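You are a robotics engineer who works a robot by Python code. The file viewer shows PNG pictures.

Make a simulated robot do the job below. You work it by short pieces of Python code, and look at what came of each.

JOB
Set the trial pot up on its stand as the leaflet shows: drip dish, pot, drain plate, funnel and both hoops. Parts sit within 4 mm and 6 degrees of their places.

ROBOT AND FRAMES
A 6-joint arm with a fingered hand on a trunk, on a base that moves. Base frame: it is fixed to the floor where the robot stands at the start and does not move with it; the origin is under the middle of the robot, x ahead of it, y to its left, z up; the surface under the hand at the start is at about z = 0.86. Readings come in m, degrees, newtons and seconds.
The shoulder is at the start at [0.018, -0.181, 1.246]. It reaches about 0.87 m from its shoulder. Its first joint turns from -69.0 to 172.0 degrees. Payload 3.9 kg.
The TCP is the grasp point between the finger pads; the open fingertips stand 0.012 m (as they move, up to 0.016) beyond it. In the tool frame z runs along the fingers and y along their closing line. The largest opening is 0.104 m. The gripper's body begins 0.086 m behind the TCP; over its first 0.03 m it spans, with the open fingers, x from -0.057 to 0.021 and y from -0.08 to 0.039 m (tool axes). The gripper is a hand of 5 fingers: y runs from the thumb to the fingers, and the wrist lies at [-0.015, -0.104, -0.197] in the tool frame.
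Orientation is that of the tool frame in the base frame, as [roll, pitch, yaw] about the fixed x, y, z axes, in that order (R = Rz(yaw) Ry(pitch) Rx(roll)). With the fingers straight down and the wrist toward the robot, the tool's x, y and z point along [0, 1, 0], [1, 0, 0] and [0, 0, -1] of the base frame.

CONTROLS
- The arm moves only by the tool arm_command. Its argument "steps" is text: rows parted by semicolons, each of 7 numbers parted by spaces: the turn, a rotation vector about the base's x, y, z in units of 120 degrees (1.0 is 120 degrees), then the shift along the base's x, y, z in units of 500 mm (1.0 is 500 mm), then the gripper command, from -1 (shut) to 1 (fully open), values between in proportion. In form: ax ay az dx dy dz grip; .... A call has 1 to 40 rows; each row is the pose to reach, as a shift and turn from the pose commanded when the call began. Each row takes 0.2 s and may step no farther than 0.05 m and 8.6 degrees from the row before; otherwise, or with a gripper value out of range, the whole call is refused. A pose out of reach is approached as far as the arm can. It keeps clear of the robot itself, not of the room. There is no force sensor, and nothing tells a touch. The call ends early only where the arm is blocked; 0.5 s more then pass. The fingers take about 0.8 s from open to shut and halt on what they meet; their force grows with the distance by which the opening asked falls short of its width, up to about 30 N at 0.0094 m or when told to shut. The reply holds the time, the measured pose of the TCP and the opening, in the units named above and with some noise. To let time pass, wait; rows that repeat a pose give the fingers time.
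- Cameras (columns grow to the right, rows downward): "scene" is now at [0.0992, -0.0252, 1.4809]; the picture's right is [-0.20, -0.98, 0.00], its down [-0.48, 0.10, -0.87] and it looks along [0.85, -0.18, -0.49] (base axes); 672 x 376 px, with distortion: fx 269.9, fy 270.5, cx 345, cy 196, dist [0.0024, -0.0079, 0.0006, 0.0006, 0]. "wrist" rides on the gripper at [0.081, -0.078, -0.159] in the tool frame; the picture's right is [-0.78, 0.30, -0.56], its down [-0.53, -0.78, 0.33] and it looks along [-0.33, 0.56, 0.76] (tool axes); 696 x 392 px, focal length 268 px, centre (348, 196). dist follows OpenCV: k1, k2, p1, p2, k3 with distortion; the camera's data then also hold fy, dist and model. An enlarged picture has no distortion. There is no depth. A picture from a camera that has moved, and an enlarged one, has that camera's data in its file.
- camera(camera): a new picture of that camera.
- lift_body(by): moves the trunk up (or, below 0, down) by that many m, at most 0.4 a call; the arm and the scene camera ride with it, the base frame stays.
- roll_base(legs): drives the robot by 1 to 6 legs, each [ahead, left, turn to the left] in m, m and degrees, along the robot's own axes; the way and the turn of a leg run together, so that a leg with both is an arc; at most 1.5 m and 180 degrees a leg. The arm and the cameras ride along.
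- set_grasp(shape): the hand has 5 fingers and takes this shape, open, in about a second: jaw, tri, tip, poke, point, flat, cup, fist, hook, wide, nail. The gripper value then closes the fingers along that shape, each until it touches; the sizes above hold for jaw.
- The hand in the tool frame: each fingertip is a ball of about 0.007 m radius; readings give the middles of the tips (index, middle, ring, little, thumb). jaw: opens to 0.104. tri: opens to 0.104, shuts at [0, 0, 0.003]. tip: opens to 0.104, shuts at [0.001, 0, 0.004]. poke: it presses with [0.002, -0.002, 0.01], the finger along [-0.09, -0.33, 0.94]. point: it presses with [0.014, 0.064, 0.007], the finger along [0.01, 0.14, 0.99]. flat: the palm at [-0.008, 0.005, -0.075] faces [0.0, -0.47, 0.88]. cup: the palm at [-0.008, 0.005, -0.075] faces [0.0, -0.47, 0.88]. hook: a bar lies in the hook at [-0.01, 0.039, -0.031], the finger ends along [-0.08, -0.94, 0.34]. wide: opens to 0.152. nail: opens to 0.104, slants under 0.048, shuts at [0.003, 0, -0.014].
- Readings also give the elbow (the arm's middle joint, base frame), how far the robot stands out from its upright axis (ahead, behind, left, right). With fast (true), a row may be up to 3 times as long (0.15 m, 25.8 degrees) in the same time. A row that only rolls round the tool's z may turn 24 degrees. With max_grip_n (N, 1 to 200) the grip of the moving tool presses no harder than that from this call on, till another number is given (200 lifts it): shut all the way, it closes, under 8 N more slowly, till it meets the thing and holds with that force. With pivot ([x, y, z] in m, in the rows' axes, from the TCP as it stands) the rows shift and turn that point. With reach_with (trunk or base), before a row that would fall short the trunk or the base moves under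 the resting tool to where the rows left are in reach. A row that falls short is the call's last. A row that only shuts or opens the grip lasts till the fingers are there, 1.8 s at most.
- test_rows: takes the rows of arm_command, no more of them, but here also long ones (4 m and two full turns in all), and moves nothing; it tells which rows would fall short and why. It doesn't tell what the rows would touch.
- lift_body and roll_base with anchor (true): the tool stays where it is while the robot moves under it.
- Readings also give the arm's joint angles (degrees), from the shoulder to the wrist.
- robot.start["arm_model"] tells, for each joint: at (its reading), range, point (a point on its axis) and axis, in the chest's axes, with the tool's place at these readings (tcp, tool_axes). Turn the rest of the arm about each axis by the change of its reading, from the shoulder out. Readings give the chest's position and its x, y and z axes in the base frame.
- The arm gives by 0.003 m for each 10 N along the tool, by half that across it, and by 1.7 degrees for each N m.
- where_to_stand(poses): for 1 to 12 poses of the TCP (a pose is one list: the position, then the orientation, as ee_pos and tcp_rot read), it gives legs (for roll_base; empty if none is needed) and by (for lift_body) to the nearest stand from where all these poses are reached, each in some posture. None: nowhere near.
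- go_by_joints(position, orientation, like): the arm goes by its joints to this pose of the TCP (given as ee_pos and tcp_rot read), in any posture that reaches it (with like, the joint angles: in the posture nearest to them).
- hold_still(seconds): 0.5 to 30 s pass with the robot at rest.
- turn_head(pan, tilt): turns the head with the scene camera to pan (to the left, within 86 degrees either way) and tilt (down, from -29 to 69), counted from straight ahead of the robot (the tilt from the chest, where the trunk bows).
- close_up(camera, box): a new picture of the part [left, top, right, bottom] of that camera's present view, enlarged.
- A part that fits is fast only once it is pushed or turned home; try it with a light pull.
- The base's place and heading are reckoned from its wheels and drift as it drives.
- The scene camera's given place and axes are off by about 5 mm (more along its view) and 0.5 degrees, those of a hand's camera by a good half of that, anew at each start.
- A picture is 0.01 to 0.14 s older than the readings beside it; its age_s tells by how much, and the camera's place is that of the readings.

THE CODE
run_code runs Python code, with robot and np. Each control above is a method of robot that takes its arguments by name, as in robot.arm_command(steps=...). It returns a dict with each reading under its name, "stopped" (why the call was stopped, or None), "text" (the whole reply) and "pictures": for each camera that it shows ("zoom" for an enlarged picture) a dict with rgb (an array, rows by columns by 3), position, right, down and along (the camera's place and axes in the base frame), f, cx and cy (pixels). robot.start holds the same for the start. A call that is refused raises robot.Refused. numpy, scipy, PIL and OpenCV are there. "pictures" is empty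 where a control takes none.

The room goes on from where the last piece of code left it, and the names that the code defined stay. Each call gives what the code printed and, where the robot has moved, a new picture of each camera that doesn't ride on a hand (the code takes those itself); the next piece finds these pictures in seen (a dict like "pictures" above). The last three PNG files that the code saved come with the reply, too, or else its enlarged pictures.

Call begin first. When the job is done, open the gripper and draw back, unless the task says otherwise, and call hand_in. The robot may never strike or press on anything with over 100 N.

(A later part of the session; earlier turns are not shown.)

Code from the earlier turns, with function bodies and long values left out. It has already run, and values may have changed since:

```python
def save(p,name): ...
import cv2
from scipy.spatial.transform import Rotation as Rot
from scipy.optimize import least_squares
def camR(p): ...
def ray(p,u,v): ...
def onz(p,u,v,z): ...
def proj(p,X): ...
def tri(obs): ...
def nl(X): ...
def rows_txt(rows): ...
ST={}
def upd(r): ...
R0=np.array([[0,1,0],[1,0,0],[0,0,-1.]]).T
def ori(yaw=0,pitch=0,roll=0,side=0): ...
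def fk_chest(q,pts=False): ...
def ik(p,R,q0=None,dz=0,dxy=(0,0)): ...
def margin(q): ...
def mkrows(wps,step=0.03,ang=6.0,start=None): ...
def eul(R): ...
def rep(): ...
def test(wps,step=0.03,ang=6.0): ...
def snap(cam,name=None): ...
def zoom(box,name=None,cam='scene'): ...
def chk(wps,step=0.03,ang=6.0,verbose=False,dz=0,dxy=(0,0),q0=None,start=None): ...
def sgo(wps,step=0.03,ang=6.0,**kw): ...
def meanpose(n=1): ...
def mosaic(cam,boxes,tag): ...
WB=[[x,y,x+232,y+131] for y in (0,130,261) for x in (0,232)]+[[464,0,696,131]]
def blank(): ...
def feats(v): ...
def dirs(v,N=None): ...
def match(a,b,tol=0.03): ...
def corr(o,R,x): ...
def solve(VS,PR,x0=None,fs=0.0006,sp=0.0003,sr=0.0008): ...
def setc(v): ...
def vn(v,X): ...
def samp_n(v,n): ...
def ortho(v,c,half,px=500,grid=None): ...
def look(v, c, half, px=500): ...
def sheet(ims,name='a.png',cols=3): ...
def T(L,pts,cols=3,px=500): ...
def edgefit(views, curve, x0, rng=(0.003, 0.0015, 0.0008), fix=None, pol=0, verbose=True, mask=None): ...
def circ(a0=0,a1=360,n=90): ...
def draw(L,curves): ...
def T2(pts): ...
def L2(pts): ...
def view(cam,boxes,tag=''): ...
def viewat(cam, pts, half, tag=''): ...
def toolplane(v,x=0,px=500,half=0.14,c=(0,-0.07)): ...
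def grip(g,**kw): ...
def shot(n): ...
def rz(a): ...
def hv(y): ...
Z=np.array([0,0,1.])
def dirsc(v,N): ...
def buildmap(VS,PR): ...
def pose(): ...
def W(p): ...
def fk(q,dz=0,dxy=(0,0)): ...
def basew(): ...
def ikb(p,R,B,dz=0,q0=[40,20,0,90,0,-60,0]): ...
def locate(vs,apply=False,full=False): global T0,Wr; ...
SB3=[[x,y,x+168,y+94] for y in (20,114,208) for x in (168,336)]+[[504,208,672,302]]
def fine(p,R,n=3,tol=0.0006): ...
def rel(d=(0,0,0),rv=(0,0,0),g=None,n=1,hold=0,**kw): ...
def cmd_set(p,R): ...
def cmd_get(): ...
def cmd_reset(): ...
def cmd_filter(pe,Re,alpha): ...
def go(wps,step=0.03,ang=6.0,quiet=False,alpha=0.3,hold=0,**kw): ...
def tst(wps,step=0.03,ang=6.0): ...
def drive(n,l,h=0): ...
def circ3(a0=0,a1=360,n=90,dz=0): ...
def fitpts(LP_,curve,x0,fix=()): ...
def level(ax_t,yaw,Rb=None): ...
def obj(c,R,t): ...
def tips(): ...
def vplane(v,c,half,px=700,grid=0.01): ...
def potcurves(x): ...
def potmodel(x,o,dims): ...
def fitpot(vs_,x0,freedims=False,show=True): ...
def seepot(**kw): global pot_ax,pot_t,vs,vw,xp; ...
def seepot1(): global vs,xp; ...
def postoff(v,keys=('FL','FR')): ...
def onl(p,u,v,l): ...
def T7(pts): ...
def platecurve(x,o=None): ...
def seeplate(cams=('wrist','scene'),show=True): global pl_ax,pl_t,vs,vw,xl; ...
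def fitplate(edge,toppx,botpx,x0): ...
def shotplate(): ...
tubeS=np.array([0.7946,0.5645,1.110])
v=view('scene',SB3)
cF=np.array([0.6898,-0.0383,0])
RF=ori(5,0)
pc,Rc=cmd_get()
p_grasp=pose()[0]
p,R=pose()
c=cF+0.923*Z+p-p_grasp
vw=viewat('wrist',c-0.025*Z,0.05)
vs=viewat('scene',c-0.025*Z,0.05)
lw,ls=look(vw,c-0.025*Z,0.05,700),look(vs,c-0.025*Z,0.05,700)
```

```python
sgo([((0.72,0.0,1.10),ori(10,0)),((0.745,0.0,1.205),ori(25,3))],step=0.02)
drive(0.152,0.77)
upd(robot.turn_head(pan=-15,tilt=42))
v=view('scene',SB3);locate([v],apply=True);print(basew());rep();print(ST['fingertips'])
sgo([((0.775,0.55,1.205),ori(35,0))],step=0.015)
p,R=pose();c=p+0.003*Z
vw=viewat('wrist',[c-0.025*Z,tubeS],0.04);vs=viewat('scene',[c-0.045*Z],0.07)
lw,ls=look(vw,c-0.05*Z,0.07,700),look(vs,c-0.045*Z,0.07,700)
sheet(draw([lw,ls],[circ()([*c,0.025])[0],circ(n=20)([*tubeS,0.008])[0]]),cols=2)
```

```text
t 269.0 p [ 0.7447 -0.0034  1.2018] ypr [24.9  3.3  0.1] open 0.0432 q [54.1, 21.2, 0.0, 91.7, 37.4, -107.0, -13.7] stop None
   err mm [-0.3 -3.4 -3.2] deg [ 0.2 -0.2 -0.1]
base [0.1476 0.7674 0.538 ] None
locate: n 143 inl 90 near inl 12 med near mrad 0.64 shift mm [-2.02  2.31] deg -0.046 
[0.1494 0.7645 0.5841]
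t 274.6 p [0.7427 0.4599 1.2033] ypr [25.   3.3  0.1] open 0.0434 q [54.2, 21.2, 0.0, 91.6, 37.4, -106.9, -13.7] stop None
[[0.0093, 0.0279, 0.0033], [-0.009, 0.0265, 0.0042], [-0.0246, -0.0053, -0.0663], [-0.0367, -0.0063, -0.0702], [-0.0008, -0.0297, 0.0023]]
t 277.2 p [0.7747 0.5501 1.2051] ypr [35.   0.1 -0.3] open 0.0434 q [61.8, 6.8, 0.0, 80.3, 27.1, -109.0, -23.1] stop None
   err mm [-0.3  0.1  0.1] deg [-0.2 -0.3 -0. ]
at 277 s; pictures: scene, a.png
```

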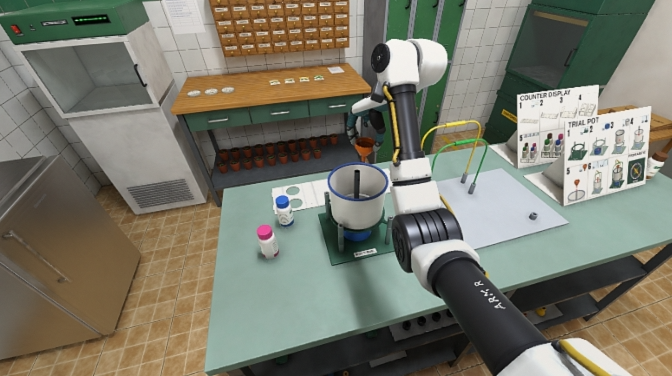

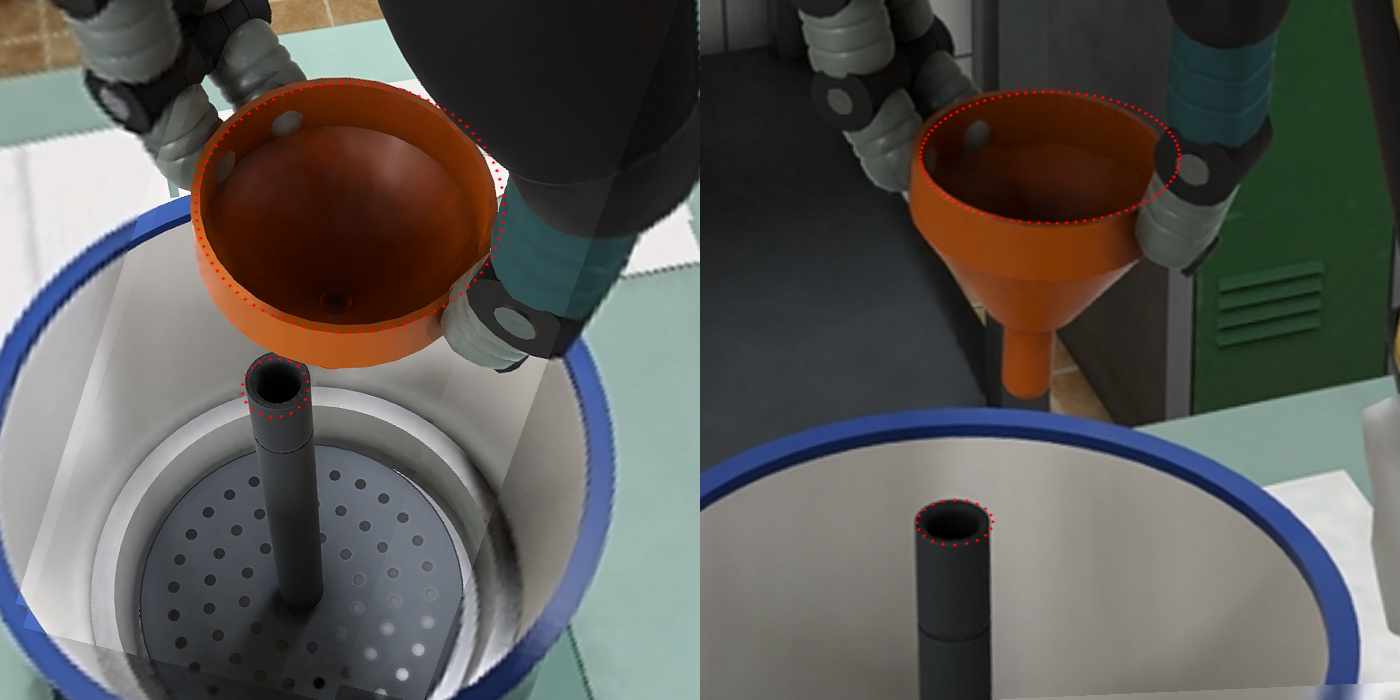

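```python
def funcurve(o,band=0.013):
    def f(x):
        Rm=Rot.from_rotvec([x[3],x[4],0]).as_matrix();c=o-x[:3];a0=np.arctan2(c[1],c[0]);P=[];Tn=[]
        for r,dz,a in((0.025,0,a0+np.pi+np.radians(np.linspace(-30,100,40))),(0.0233,0,a0+np.radians(np.linspace(-80,40,30))),(0.025,-x[5],a0+np.radians(np.linspace(-65,35,30)))):
            P.append(np.c_[r*np.cos(a),r*np.sin(a),dz+0*a]);Tn.append(np.c_[-np.sin(a),np.cos(a),0*a])
        return x[:3]+np.vstack(P)@Rm.T,np.vstack(Tn)@Rm.T
    return f
xw=edgefit([vw],funcurve(vw['oc']),[*(c+[0.001,0.001,0]),0,0,0.013],rng=(0.003,0.0015,0.0008,0.0006));print(np.degrees(xw[3:5]))
tw=edgefit([vw],circ(-110,110,40),[*tubeS,0.008],fix=[2,3],rng=(0.003,0.0015,0.0008))
ts=edgefit([vs],circ(-110,110,40),[*tubeS,0.008],fix=[2,3],rng=(0.002,0.001))
aw=Rot.from_rotvec([xw[3],xw[4],0]).as_matrix()[:,2]
print('throat',T([lw,ls],[(335,301),(1028,323)],2,700),'tip',T([lw,ls],[(331,349),(1025,387)],2,700),'rim',T([lw,ls],[(344,204),(1041,156)],2,700))
lw2,ls2=look(vw,c-0.025*Z,0.04,700),look(vs,c-0.025*Z,0.04,700)
cv=[funcurve(vw['oc'])(xw)[0]]+[circ3(n=16,dz=dz)(np.r_[xw[:3],r,xw[3:5]])[0] for r,dz in((0.003,-0.036),(0.0045,-0.052))]
sheet(draw([lw2,ls2],cv),cols=2)
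```

```text
[ 0.7749  0.5509  1.2084  0.045  -0.0515  0.0117] [(100, 0.03)]
[ 2.5773 -2.9505]
[0.7963 0.5636 1.11   0.008 ] [(39, 0.09)]
[0.7949 0.565  1.11   0.008 ] [(40, 0.07)]
[0.7825 0.5517 1.165 ] [0.3 0.3]
[0.7792 0.5534 1.1518] [0.4 0.4]
[0.7739 0.5516 1.2086] [0.5 0.5]
throat [0.7825 0.5517 1.165 ] tip [0.7792 0.5534 1.1518] rim [0.7739 0.5516 1.2086]
at 277 s; pictures: a.png
```

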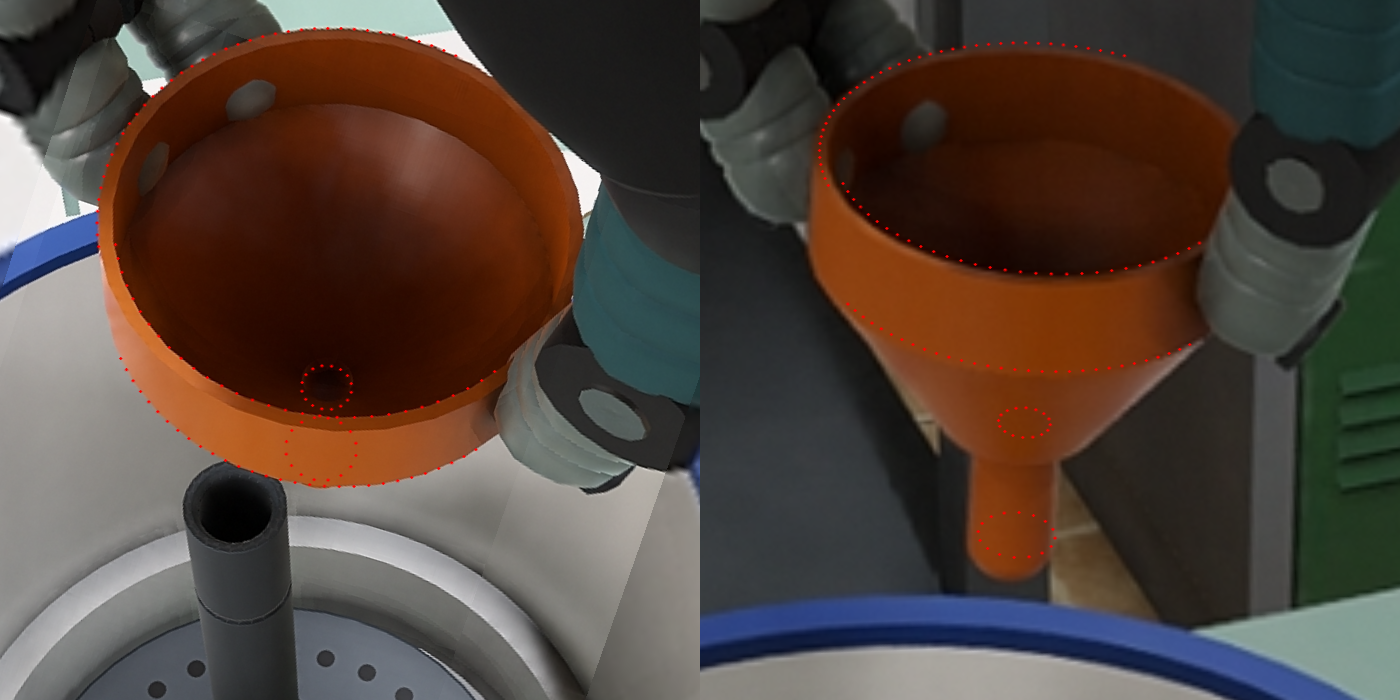

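```python
p,R=pose();fu_ax=R.T@aw;fu_t=R.T@(xw[:3]-0.055*aw-p);print(fu_t,fu_ax)
Rn=level(fu_ax,0,cmd_get()[1]);print(eul(Rn))
tgt=np.array([0.7958,0.5641,1.110])
sgo([obj(tgt+0.03*Z,Rn,fu_t)],step=0.006,ang=1.5)
sgo([obj(tgt+0.007*Z,Rn,fu_t)],step=0.006,ang=1.5)
def seefun():
    global vw,vs,lw,ls
    p,R=pose();tip=p+R@fu_t;print('tip',tip,ST['fingertips'])
    vw=viewat('wrist',[tip+0.03*Z,tip-0.03*Z],0.04);vs=viewat('scene',[tip+0.01*Z],0.05)
    lw,ls=look(vw,tubeS+0.01*Z,0.05,700),look(vs,tubeS+0.01*Z,0.035,700)
    sheet(draw([lw,ls],[circ(n=16)([*tip,0.004])[0]]),cols=2)
seefun()
```

```text
[0.0013 0.0042 0.0515] [-0.0125 -0.0662 -0.9977]
[34.9746 -3.795  -0.7205]
t 278.6 p [0.7963 0.5643 1.1901] ypr [35.  -3.7 -0.8] open 0.0432 q [65.6, 3.3, 0.0, 69.7, 20.9, -105.8, -26.4] stop None
   err mm [ 0.8  1.2 -1.6] deg [-0.  -0.1  0.1]
t 279.7 p [0.7963 0.5637 1.1673] ypr [35.1 -3.7 -0.9] open 0.043 q [62.7, 3.2, 0.0, 70.8, 20.7, -104.0, -26.9] stop None
   err mm [ 0.8  0.5 -1.4] deg [-0.1 -0.2  0.2]
tip [0.7968 0.5645 1.1156] [[0.0094, 0.029, 0.0037], [-0.009, 0.0265, 0.0042], [-0.0246, -0.0053, -0.0663], [-0.0367, -0.0063, -0.0702], [-0.0008, -0.0297, 0.0023]]
at 280 s; pictures: scene, a.png
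```

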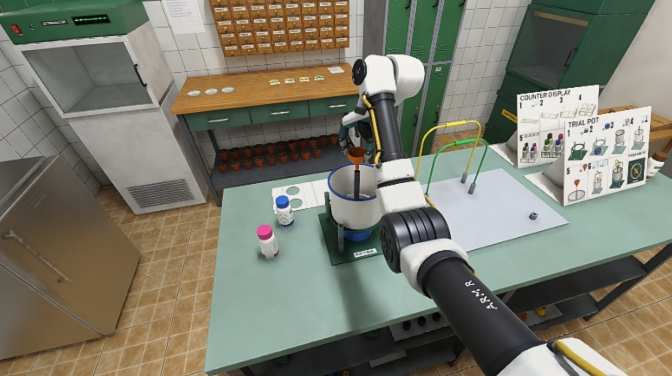

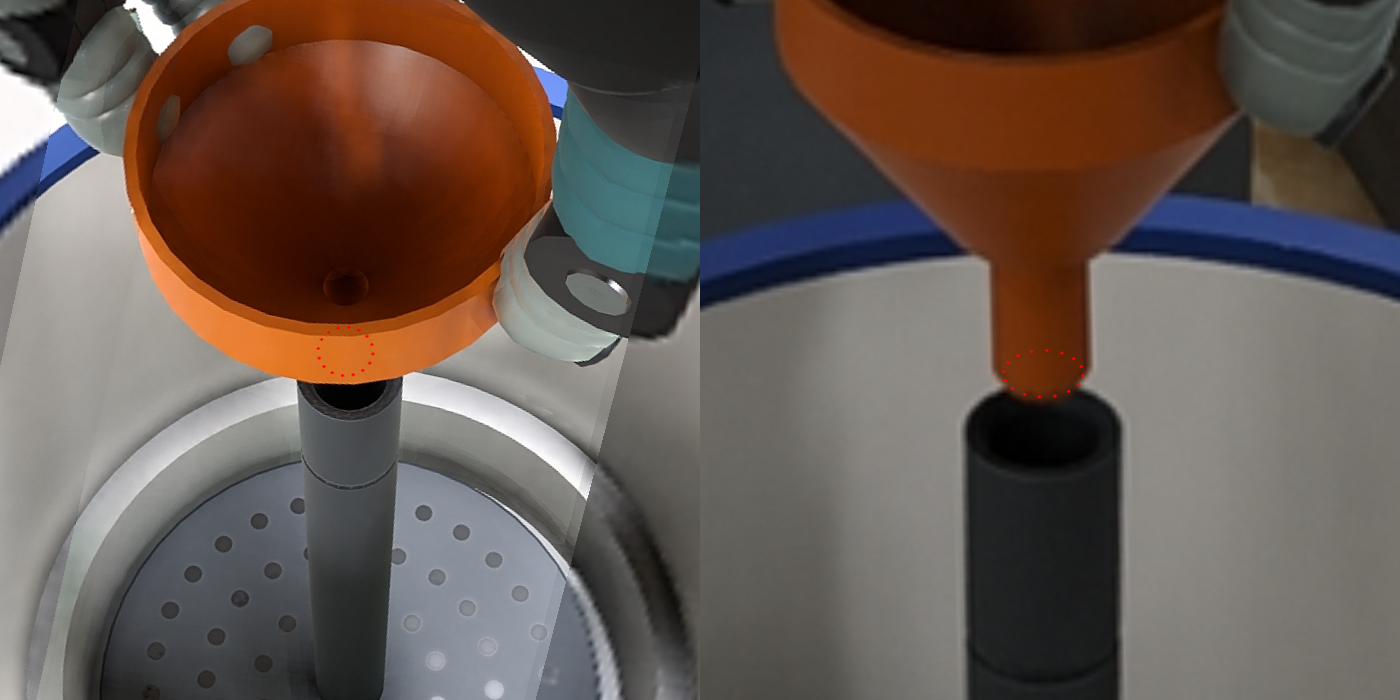

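```python
pc,Rc=cmd_get()
sgo([(pc+[0.0003,0,-0.011],Rc)],step=0.003,alpha=0);seefun()
```

```text
t 280.7 p [0.7956 0.5635 1.1563] ypr [35.1 -3.7 -0.9] open 0.043 q [61.4, 3.3, 0.0, 71.2, 20.7, -103.2, -27.2] stop None
   err mm [-0.4  0.2 -1. ] deg [-0.1 -0.1  0.1]
tip [0.7961 0.5644 1.1046] [[0.0094, 0.029, 0.0037], [-0.009, 0.0265, 0.0042], [-0.0246, -0.0053, -0.0663], [-0.0367, -0.0063, -0.0702], [-0.0008, -0.0297, 0.0023]]
at 281 s; pictures: scene, a.png
```

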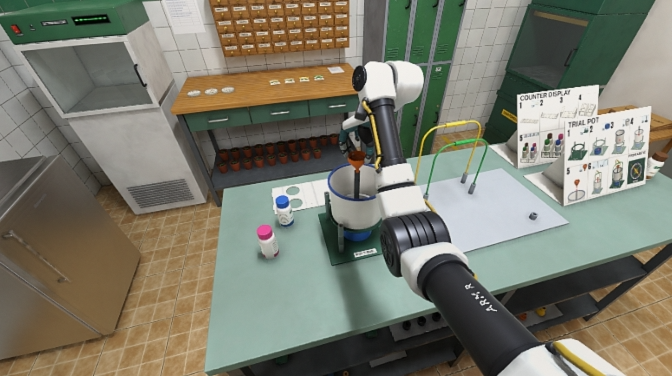

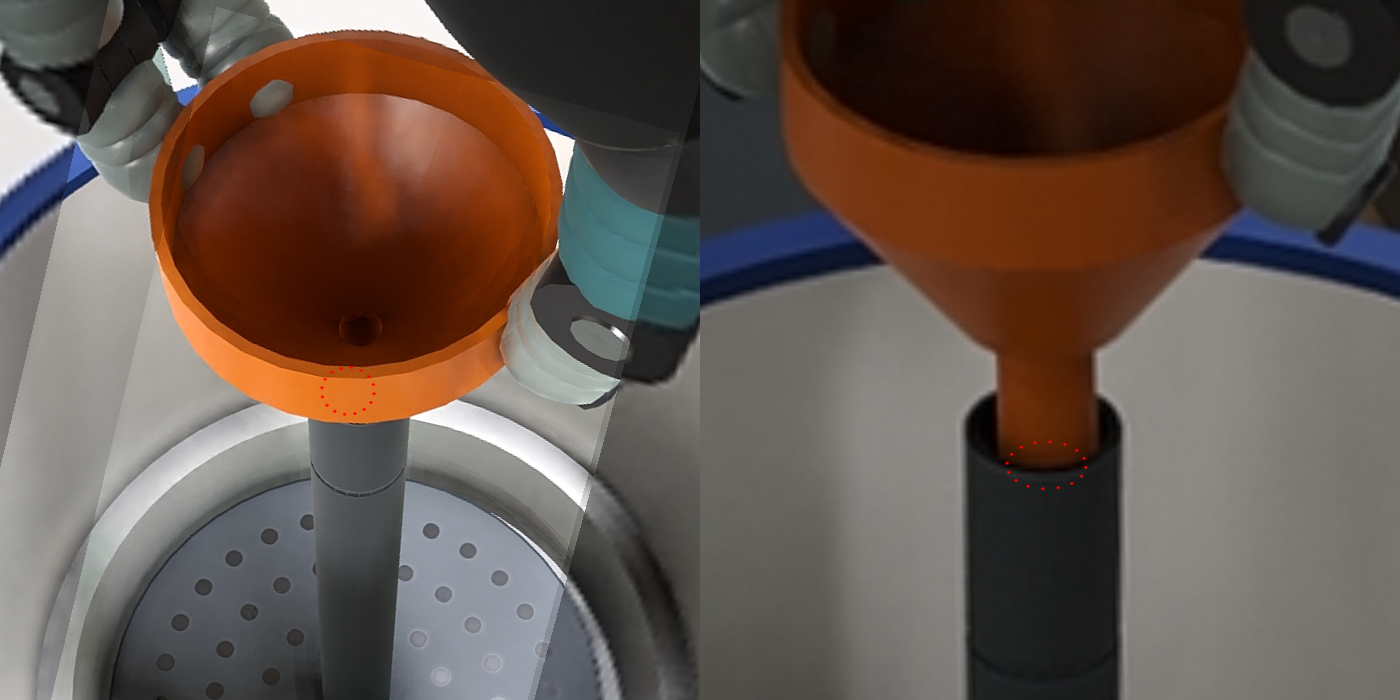

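```python
pc,Rc=cmd_get()
sgo([(pc+[0,0,-0.0125],Rc)],step=0.003,alpha=0);seefun()
```

```text
t 282.0 p [0.7941 0.5644 1.1452] ypr [35.1 -3.7 -0.9] open 0.0432 q [60.1, 3.2, 0.0, 71.4, 20.6, -102.1, -27.5] stop None
   err mm [-2.   1.1  0.4] deg [-0.1 -0.1  0.1]
tip [0.7946 0.5653 1.0935] [[0.009, 0.0275, 0.0036], [-0.009, 0.0265, 0.0042], [-0.0246, -0.0053, -0.0663], [-0.0367, -0.0063, -0.0702], [0.0013, -0.0298, 0.0031]]
at 282 s; pictures: scene, a.png
```

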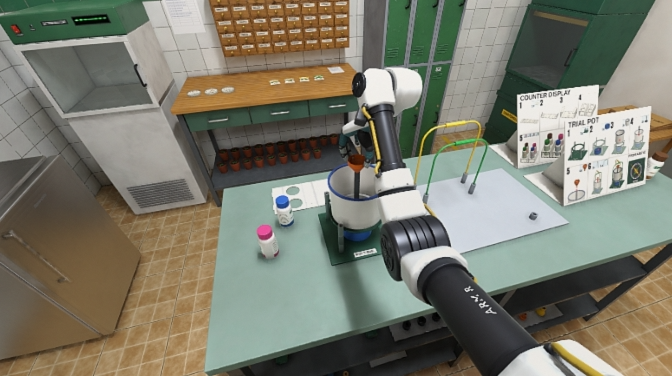

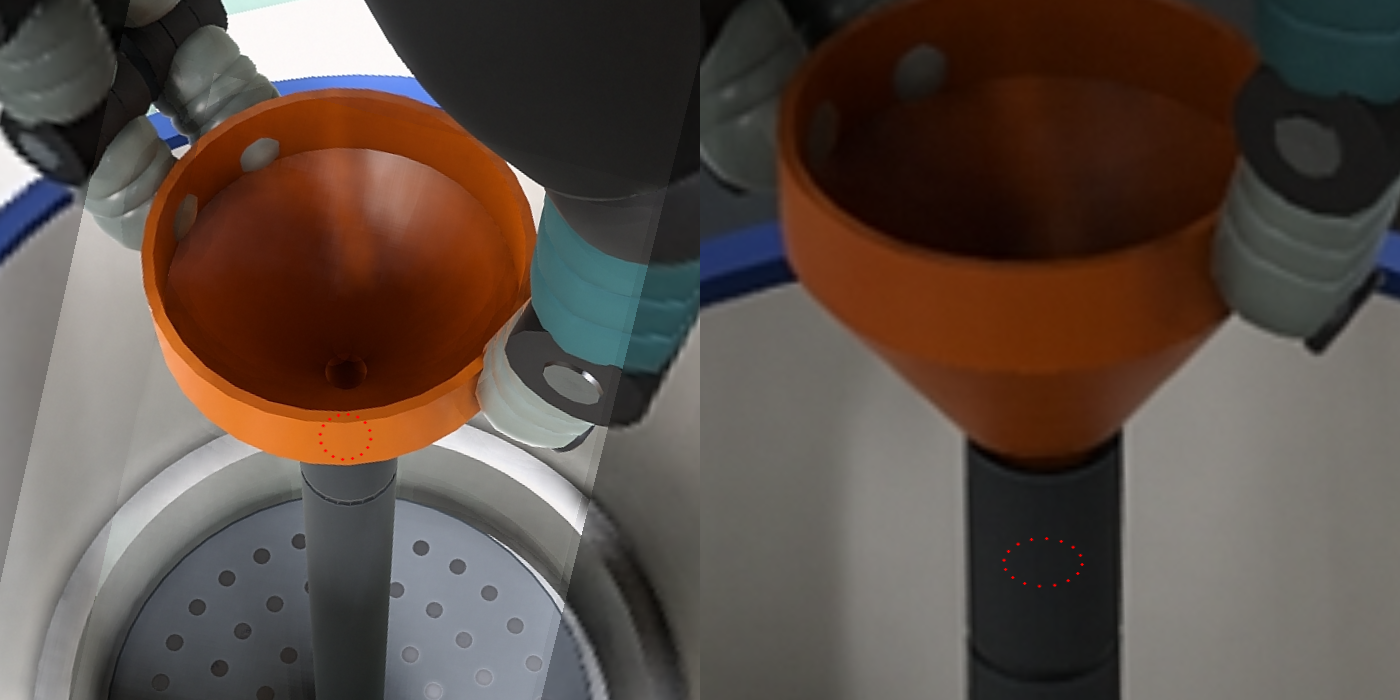

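```python
rel(g=0.15);rel(g=0.6);print(ST['fingertips'])
pc,Rc=cmd_get()
sgo([(pc+[0,0,0.04],Rc)],step=0.01)
sgo([((0.765,0.50,1.23),ori(25,5))]);upd(robot.hold_still(seconds=0.5))
cf=tubeS+0.036*Z
vw=viewat('wrist',[cf],0.04);vs=viewat('scene',[cf-0.02*Z],0.05)
def funcurve2(o):
    def f(x):
        Rm=Rot.from_rotvec([x[3],x[4],0]).as_matrix();c=o-x[:3];a0=np.arctan2(c[1],c[0]);P=[];Tn=[]
        for r,dz,a in((0.025,0,a0+np.pi+np.radians(np.linspace(-100,100,40))),(0.0233,0,a0+np.radians(np.linspace(-80,80,30))),(0.025,-0.0117,a0+np.radians(np.linspace(-65,65,30)))):
            P.append(np.c_[r*np.cos(a),r*np.sin(a),dz+0*a]);Tn.append(np.c_[-np.sin(a),np.cos(a),0*a])
        return x[:3]+np.vstack(P)@Rm.T,np.vstack(Tn)@Rm.T
    return f
for v in (vw,vs):
    x=edgefit([v],funcurve2(v['oc']),[*cf,0,0],rng=(0.003,0.0015,0.0008,0.0006));print(np.degrees(x[3:5]))
sheet([look(vw,cf-0.02*Z,0.05,600),look(vs,cf-0.02*Z,0.05,600)],cols=2)
```

```text
[[0.0092, 0.0482, 0.0037], [-0.0094, 0.048, 0.0042], [-0.0255, -0.0066, -0.0552], [-0.0358, -0.0088, -0.0615], [0.0, -0.05, 0.003]]
t 285.4 p [0.7962 0.5638 1.1843] ypr [35.1 -3.7 -0.9] open 0.0826 q [64.5, 3.2, 0.0, 70.5, 20.8, -105.5, -26.4] stop None
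   err mm [ 0.2  0.5 -0.5] deg [-0.1 -0.1  0.1]
t 286.5 p [0.7636 0.5018 1.2289] ypr [25.1  4.9 -0. ] open 0.0826 q [59.2, 14.0, 0.0, 88.7, 30.5, -107.8, -13.9] stop None
   err mm [-1.4  1.8 -1.1] deg [-0.   0.1  0.1]
[ 0.7951  0.5642  1.1445  0.0009 -0.0092] [(99, 0.05)]
[ 0.0501 -0.5274]
[0.7931 0.5656 1.1461 0.0019 0.0012] [(99, 0.07)]
[0.1071 0.069 ]
at 287 s; pictures: scene, a.png
```

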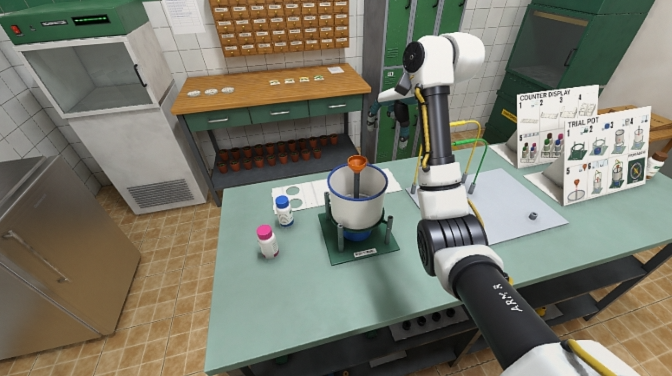

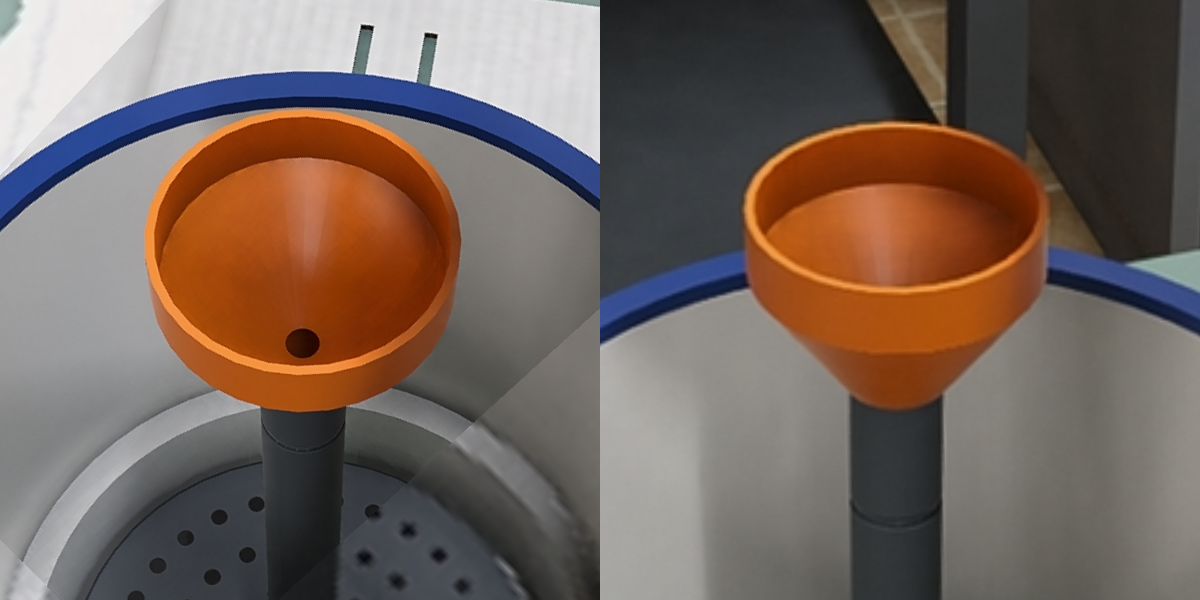

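```python
sgo([((0.73,0.52,1.24),ori(5,12))])
drive(0.156,0.45)
upd(robot.turn_head(pan=0,tilt=42))
v=view('scene',SB3);locate([v],apply=True);print(basew());rep()
cH=np.array([0.89,0.19,1.0])
HV=[]
for p,R in [((0.70,0.10,1.08),ori(10,10)),((0.80,0.10,1.22),ori(5,5))]:
    sgo([(p,R)]);upd(robot.hold_still(seconds=0.5));HV.append(view('wrist',WB[:6]))
    if len(HV)==1: HV.append(viewat('scene',[cH+0.07*Z,cH-0.07*Z],0.1))
sheet([look(v,cH,0.19,600) for v in HV])
```

```text
t 288.4 p [0.7301 0.5212 1.2408] ypr [ 4.8 12.2  0.2] open 0.0826 q [51.1, 6.4, 0.0, 107.0, 10.2, -108.6, 0.4] stop None
   err mm [0.1 1.2 0.8] deg [ 0.2 -0.2 -0.1]
base [0.1604 0.4525 0.6841] None
locate: n 210 inl 148 near inl 46 med near mrad 0.30 shift mm [-0.47 -3.35] deg -0.210 
[0.1613 0.4536 0.8937]
t 293.7 p [0.7374 0.2117 1.2407] ypr [ 5.1 12.1  0.1] open 0.0826 q [51.2, 6.5, 0.0, 107.0, 10.4, -108.6, 0.3] stop None
t 295.6 p [0.6999 0.1    1.0807] ypr [ 9.8 10.1  0.1] open 0.0826 q [21.7, 36.7, 0.0, 109.8, 39.7, -79.7, 4.5] stop None
   err mm [-0.1 -0.   0.7] deg [ 0.1 -0.1 -0.2]
t 297.9 p [0.7995 0.0994 1.2204] ypr [5.3 4.8 0. ] open 0.0826 q [61.4, 19.5, 0.0, 78.0, 21.5, -98.3, -7.1] stop None
   err mm [-0.5 -0.6  0.4] deg [-0.   0.2  0.3]
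at 298 s; pictures: scene, a.png
```

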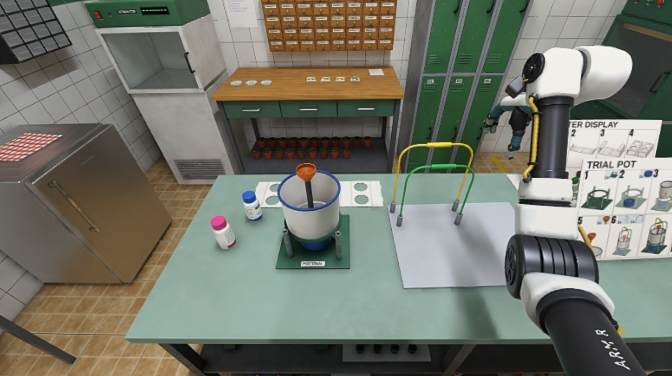

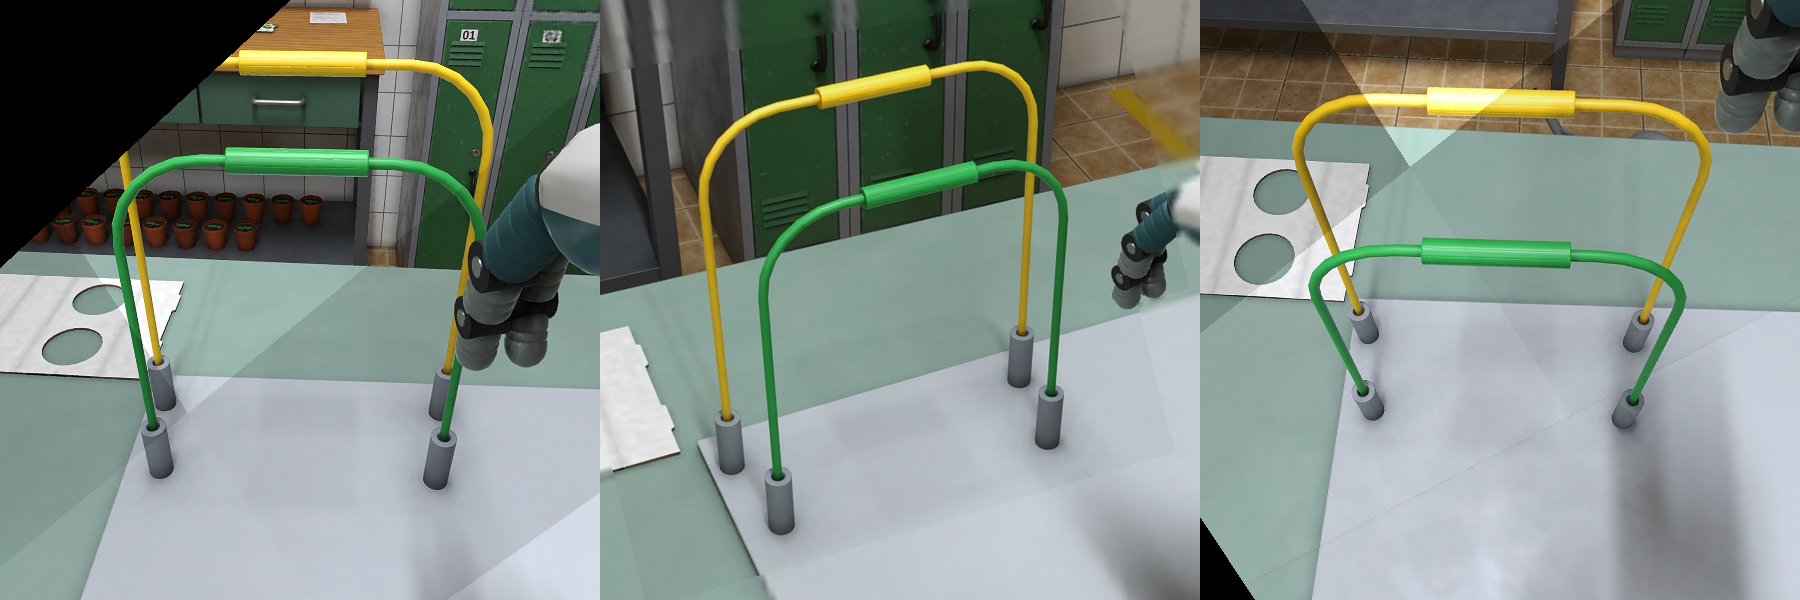

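```python
def hoop_local(w,rc,Hv):
    P=[];Tn=[];rad=[]
    for sg in (1,-1):
        for z in np.linspace(-Hv,-rc,30): P.append((sg*w/2,0,z));Tn.append((0,0,1));rad.append(0.003)
        for a in np.radians(np.linspace(8,82,8)): P.append((sg*(w/2-rc+rc*np.cos(a)),0,-rc+rc*np.sin(a)));Tn.append((-sg*np.sin(a),0,np.cos(a)));rad.append(0.003)
        for x in np.linspace(w/2-rc,0.039,4): P.append((sg*x,0,0));Tn.append((1,0,0));rad.append(0.003)
        for x in np.linspace(0.033,0.004,5): P.append((sg*x,0,0));Tn.append((1,0,0));rad.append(0.0062)
    return np.array(P,float),np.array(Tn,float),np.array(rad)
def hoop_pts(x,Rb,Hv):
    P,Tn,rad=hoop_local(x[6],x[7],Hv);Rm=Rot.from_rotvec(x[3:6]).as_matrix()@Rb;return x[:3]+P@Rm.T,Tn@Rm.T,rad
def colscore(im,col):
    r,g,b=im[...,0],im[...,1],im[...,2];s=r+g+b+30
    return np.clip(((g-np.maximum(r,b))/s-0.06)/0.1,0,1)*(g>45) if col=='g' else np.clip(((np.minimum(r,g)-b)/s-0.12)/0.1,0,1)*(g>50)
def fithoop(views,c,Rb,w,rc,Hv,col,rng=(0.012,0.005,0.002,0.0012),fix=(6,7),extra=None,verbose=True):
    x=np.r_[c,0,0,0,w,rc].astype(float);free=[i for i in range(8) if i not in fix]
    for rg in rng:
        P,Tn,rad=hoop_pts(x,Rb,Hv);data=[]
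        for v in views:
            n=vn(v,P);t=vn(v,P+1e-4*Tn)-n;t/=np.linalg.norm(t,axis=1,keepdims=True);nr=np.c_[-t[:,1],t[:,0]]
            D=((P-v['oc'])@v['Rc'])[:,2];ds=0.0001;m=int((rg+0.009)/ds);s=np.arange(-m,m+1)*ds
            # local scale: apparent width of the wire in the normalised image
            d=(P-v['oc']);d/=np.linalg.norm(d,axis=1,keepdims=True);side=np.cross(d,Tn);side/=np.linalg.norm(side,axis=1,keepdims=True)
            k=np.abs(((vn(v,P+1e-4*side)-n)*nr).sum(1))/1e-4
            im=samp_n(v,n[:,None,:]+nr[:,None,:]*(s[None,:,None]*k[:,None,None])).astype(np.float32)
            im=cv2.GaussianBlur(im,(15,1),2.5);g=np.sqrt(np.linalg.norm(np.gradient(im,axis=1),axis=2));cs=colscore(im,col);idx=[];off=[]
            for i in range(len(P)):
                r=int(round(rad[i]/ds));cand=np.arange(m-int(rg/ds),m+int(rg/ds)+1);cum=np.r_[0,np.cumsum(cs[i])]
                inside=(cum[cand+int(r*.7)]-cum[cand-int(r*.7)])/(2*int(r*.7))
                sc=np.max([g[i,cand-r-e]*g[i,cand+r+e] for e in(-2,0,2)],0)*inside**2;sc=np.convolve(sc,np.ones(3)/3,'same');j=sc.argmax()
                if inside[j]>0.6 and sc[j]>0.8 and 1<j<len(cand)-2: idx.append(i);off.append(s[cand[j]])
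            idx=np.array(idx,int);off=np.array(off);data.append((v,idx,n[idx]+nr[idx]*(off*k[idx])[:,None],nr[idx],1/k[idx]))
        def f(y,split=False):
            xx=x.copy();xx[free]=y;P,_,_=hoop_pts(xx,Rb,Hv);E=[((vn(v,P[i])-mm)*nr).sum(1)*D*1e3 for v,i,mm,nr,D in data]
            if split: return E
            if extra: E.append(extra(xx[:3],Rot.from_rotvec(xx[3:6]).as_matrix()@Rb))
            return np.concatenate(E)
        x[free]=least_squares(f,x[free],loss='cauchy',f_scale=max(rg*1e3/5,0.25),x_scale=0.001).x
    Rm=Rot.from_rotvec(x[3:6]).as_matrix()@Rb
    if verbose: print('hoop',x[:3].round(4),'yaw,tiltx,tilty',hang(Rm).round(2),'w,rc',x[6:].round(4),[(len(e),round(float(np.median(np.abs(e))),2) if len(e) else None) for e in f(x[free],True)])
    return x[:3].copy(),Rm,x[6],x[7]
def hR(yaw): return rz(yaw+90)     # hoop X = tool x at that yaw, Z up
def hang(Rm): e=Rot.from_matrix(Rm).as_euler('ZXY',degrees=True);return np.array([e[0]-90,e[1],e[2]])
def hcurve(c,Rm,w,rc,Hv): return c+hoop_local(w,rc,Hv)[0]@Rm.T
hg=fithoop(HV,[0.8616,0.189,1.104],hR(0)@Rot.from_euler('x',2,degrees=True).as_matrix(),0.196,0.04,0.185,'g',fix=())
hy=fithoop(HV,[0.929,0.191,1.1326],hR(0)@Rot.from_euler('x',2,degrees=True).as_matrix(),0.22,0.04,0.21,'y',fix=())
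sheet(draw([look(v,cH,0.19,600) for v in HV],[hcurve(*hg,0.185),hcurve(*hy,0.21)]))
```

```text
hoop [0.8609 0.1899 1.1046] yaw,tiltx,tilty [2.08 0.84 0.16] w,rc [0.1959 0.0517] [(76, 0.34), (94, 0.09), (94, 0.11)]
hoop [0.9268 0.1923 1.1344] yaw,tiltx,tilty [2.01 0.96 0.09] w,rc [0.2198 0.0512] [(71, 0.13), (93, 0.09), (80, 0.19)]
at 298 s; pictures: a.png
```

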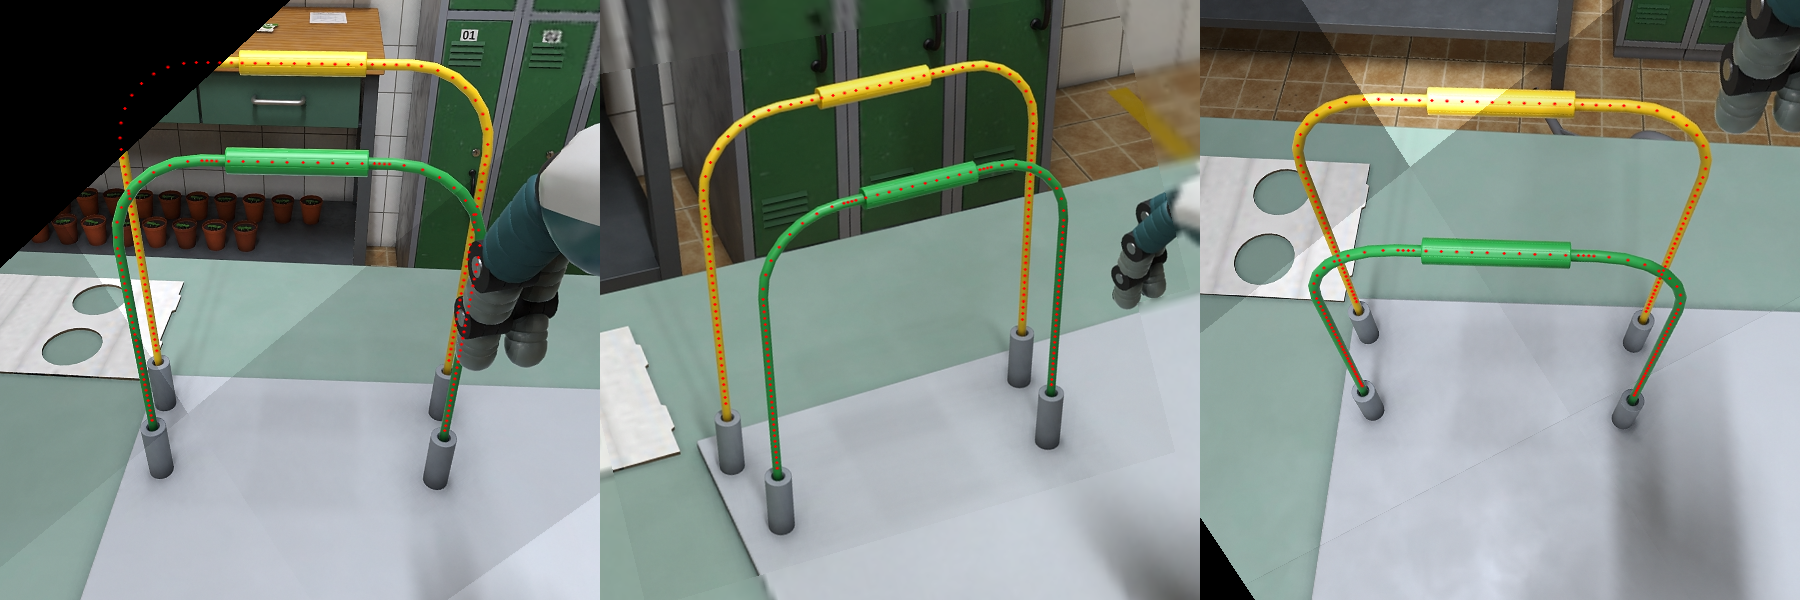

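```python
HG=dict(w=0.196,rc=0.0515,H=0.235,col='g');HY=dict(w=0.220,rc=0.0515,H=0.265,col='y')
RG=ori(2.1,10);hc=hg[0];gG=hc-RG@[0,0,0.001]
sgo([((0.83,0.17,1.20),RG,-0.35),(gG+0.045*Z-0.004*hv(2),RG,-0.35)]);upd(robot.hold_still(seconds=0.5))
vw=view('wrist',[WB[i] for i in (0,1,2,3,4,5)])
h2=fithoop([vw],hg[0],hg[1],0.196,0.0515,0.185,'g',rng=(0.005,0.002,0.0012))
hc=(hg[0]+h2[0])/2;gG=hc-RG@[0,0,0.001]
sgo([(gG,RG)],step=0.008);p,R=pose();print('handle in tool',R.T@(hc-p),ST['fingertips'])
vw=viewat('wrist',hc,0.04);vs=viewat('scene',hc,0.05)
sheet([look(vw,hc,0.05,600),look(vs,hc,0.06,600)],cols=2)
```

```text
t 300.4 p [0.8558 0.188  1.1472] ypr [2.4 9.8 0. ] open 0.0336 q [55.6, 6.2, 0.0, 72.5, 7.3, -81.2, -3.2] stop None
   err mm [-0.9 -1.7 -3.3] deg [-0.   0.2  0.3]
hoop [0.8611 0.1896 1.1047] yaw,tiltx,tilty [ 2.17  1.29 -0.03] w,rc [0.196  0.0515] [(80, 0.02)]
t 302.6 p [0.8628 0.1898 1.1061] ypr [ 1.9 10.2  0.1] open 0.0336 q [52.2, 5.7, 0.0, 70.4, 6.6, -75.3, -3.0] stop None
   err mm [1.9 0.1 0.5] deg [ 0.1 -0.2 -0.2]
handle in tool [-0.     -0.002   0.0011] [[0.0091, 0.0244, 0.0041], [-0.0092, 0.024, 0.0041], [-0.0255, -0.0066, -0.0552], [-0.0358, -0.0088, -0.0615], [0.0001, -0.0251, 0.0038]]
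at 303 s; pictures: scene, a.png
```

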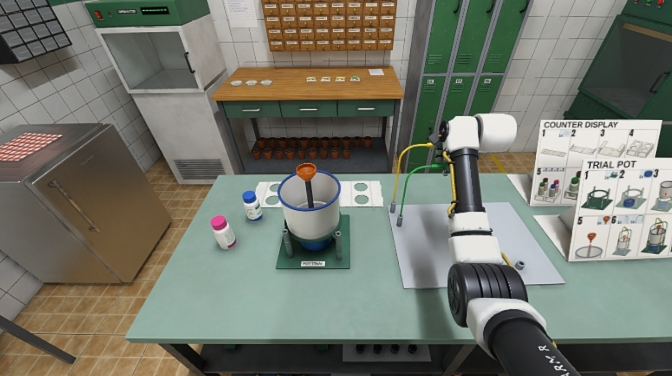

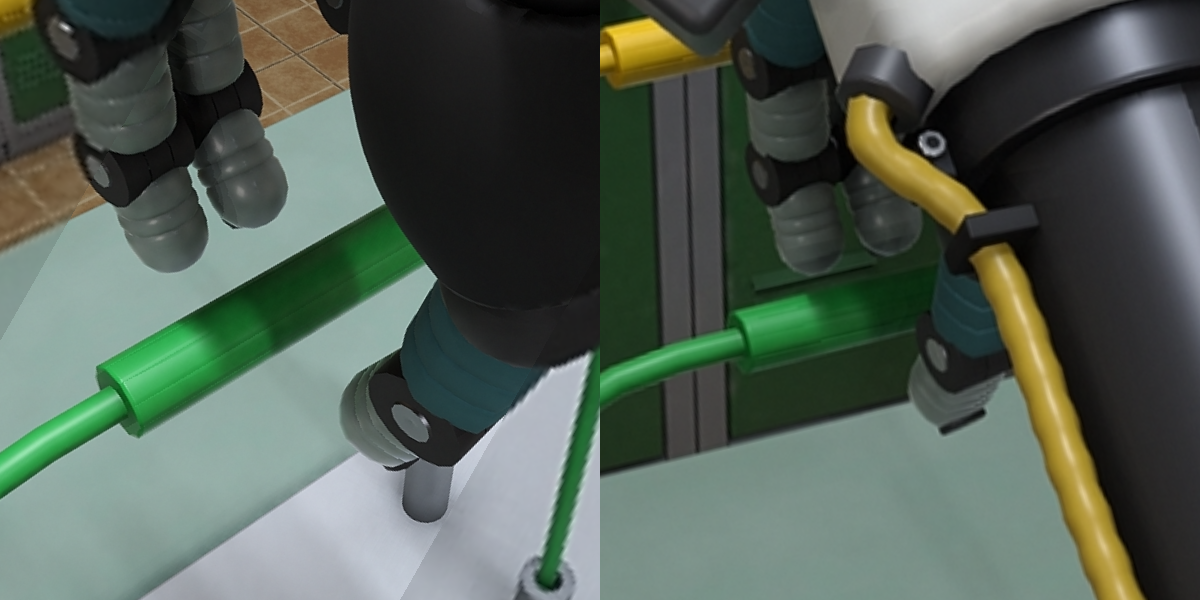

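```python
grip(-0.6,max_grip_n=7);grip(-1,max_grip_n=7);print(ST['opening'],ST['fingertips'])
p,R=pose();ho_t=R.T@(hc-p);ho_R=R.T@hg[1];HO=HG;Hv=0.185
def seehoop(rng=(0.008,0.003,0.0012),Hv=None,scene=False,show=True):
    global ho_t,ho_R,vw,vs
    Hv=HO['H']-0.006 if Hv is None else Hv
    p,R=pose();c=p+R@ho_t;Rm=R@ho_R
    vw=view('wrist',[[20,130,252,261],[20,261,252,392],[232,130,464,261],[232,261,464,392]]);V=[vw]
    if scene: vs=viewat('scene',[c-0.06*Z,c-0.19*Z],0.09);V.append(vs)
    c,Rm,_,_=fithoop([vw],c,Rm,HO['w'],HO['rc'],Hv,HO['col'],rng=rng)
    ho_t=R.T@(c-p);ho_R=R.T@Rm;print('  in hand',ho_t.round(4),hang(R0@ho_R).round(2),ST['opening'],[ST['fingertips'][i] for i in(0,1,4)])
    if show: sheet(draw([look(v,c-0.10*Z,0.17,700) for v in V],[hcurve(c,Rm,HO['w'],HO['rc'],Hv)]),cols=len(V))
    return c,Rm
seehoop(Hv=0.185,show=False)
pc,Rc=cmd_get();sgo([(pc+0.012*Z,Rc)],step=0.003);seehoop(Hv=0.195,show=False)
upd(robot.hold_still(seconds=5));seehoop(Hv=0.195)
```

```text
0.0081 [[0.0095, 0.0098, 0.0042], [-0.0076, 0.0101, 0.0042], [-0.0251, -0.007, -0.0606], [-0.0363, -0.0069, -0.0656], [0.0006, -0.0135, 0.0037]]
hoop [0.8596 0.1904 1.105 ] yaw,tiltx,tilty [ 2.02  0.83 -0.01] w,rc [0.196  0.0515] [(80, 0.01)]
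  in hand [ 0.0009 -0.0033  0.0005] [ 0.13 11.03  0.07] 0.0081 [[0.0095, 0.0098, 0.0042], [-0.0076, 0.0101, 0.0042], [0.0006, -0.0135, 0.0037]]
t 306.3 p [0.8621 0.1905 1.1182] ypr [ 1.9 10.2  0.1] open 0.0082 q [53.5, 5.6, 0.0, 70.3, 6.5, -76.4, -3.0] stop None
   err mm [0.7 0.7 0.4] deg [ 0.1 -0.1 -0.1]
hoop [0.8597 0.1896 1.1167] yaw,tiltx,tilty [1.95 1.08 0.15] w,rc [0.196  0.0515] [(80, 0.02)]
  in hand [-0.0008 -0.0026  0.001 ] [ 0.05 11.28  0.24] 0.0082 [[0.0095, 0.0098, 0.0042], [-0.0076, 0.0101, 0.0042], [0.0008, -0.0138, 0.0034]]
hoop [0.8596 0.1897 1.1167] yaw,tiltx,tilty [1.98 1.04 0.17] w,rc [0.196  0.0515] [(81, 0.02)]
  in hand [-0.0008 -0.0027  0.0009] [-0.02 11.24  0.28] 0.0083 [[0.0095, 0.0098, 0.0042], [-0.0098, 0.0095, 0.0031], [0.0008, -0.0138, 0.0034]]
at 311 s; pictures: scene, a.png
```

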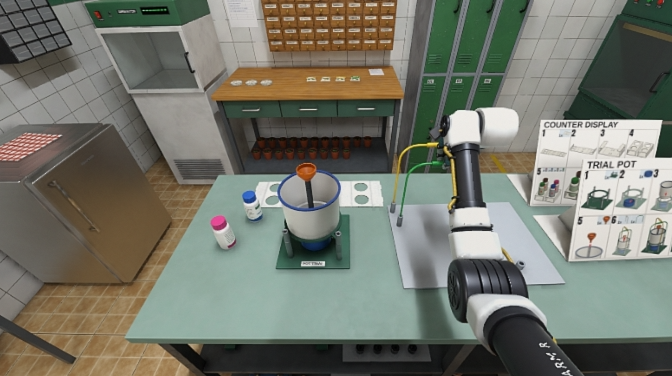

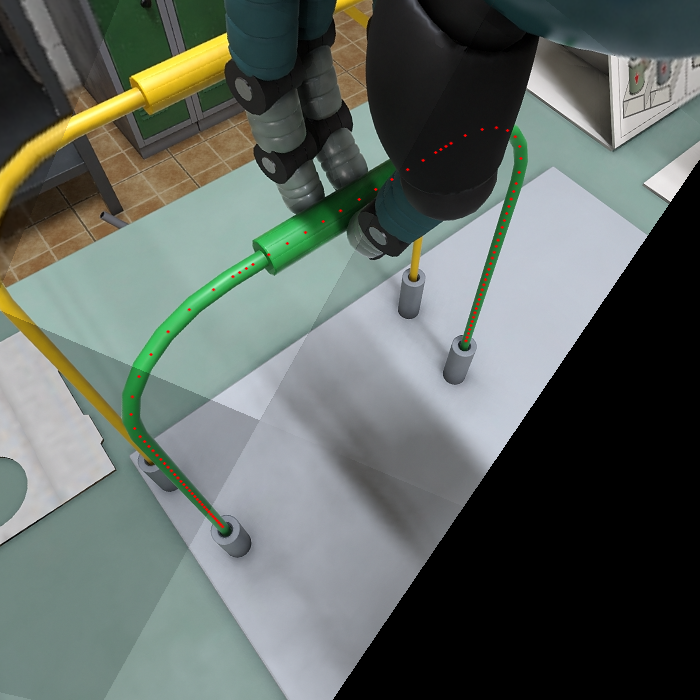

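```python
pc,Rc=cmd_get();sgo([(pc+0.05*Z+[0.0005,0,0],Rc)],step=0.005);seehoop(Hv=0.22,show=False)
upd(robot.hold_still(seconds=3));c,Rm=seehoop(Hv=0.22,show=False)
def legtips(c,Rm,H=None): 
    H=HO['H'] if H is None else H
    return np.array([c+Rm@[s*HO['w']/2,0,-H] for s in(1,-1)])
tp=legtips(c,Rm);vw_=viewat('wrist',tp,0.03);vs_=viewat('scene',tp,0.03)
marks=[c+Rm@[s*HO['w']/2,0,-h] for s in(1,-1) for h in(0.225,0.23,0.235,0.24)]
sheet(draw([look(v,t,0.02,400) for v in(vw_,vs_) for t in tp],[np.array(marks)]),cols=4)
```

```text
t 313.8 p [0.8632 0.191  1.1676] ypr [ 1.9 10.2  0.1] open 0.0079 q [58.6, 5.7, 0.0, 70.3, 6.4, -81.6, -2.8] stop None
   err mm [ 1.1  1.  -0.3] deg [ 0.1 -0.1 -0.1]
hoop [0.8602 0.1899 1.1654] yaw,tiltx,tilty [-1.7   0.31 -0.07] w,rc [0.196  0.0515] [(81, 0.01)]
  in hand [-0.0011 -0.0034  0.0016] [-3.65 10.48  0.67] 0.0079 [[0.0089, 0.0114, 0.0038], [-0.0082, 0.0087, 0.0033], [0.0007, -0.0139, 0.0027]]
hoop [0.8602 0.1895 1.1653] yaw,tiltx,tilty [-1.15  0.36  0.59] w,rc [0.196  0.0515] [(81, 0.01)]
  in hand [-0.0014 -0.0034  0.0017] [-3.1  10.54  1.24] 0.0079 [[0.0091, 0.0106, 0.0043], [-0.0082, 0.0087, 0.0033], [-0.0001, -0.0141, 0.0034]]
at 317 s; pictures: scene, a.png
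```

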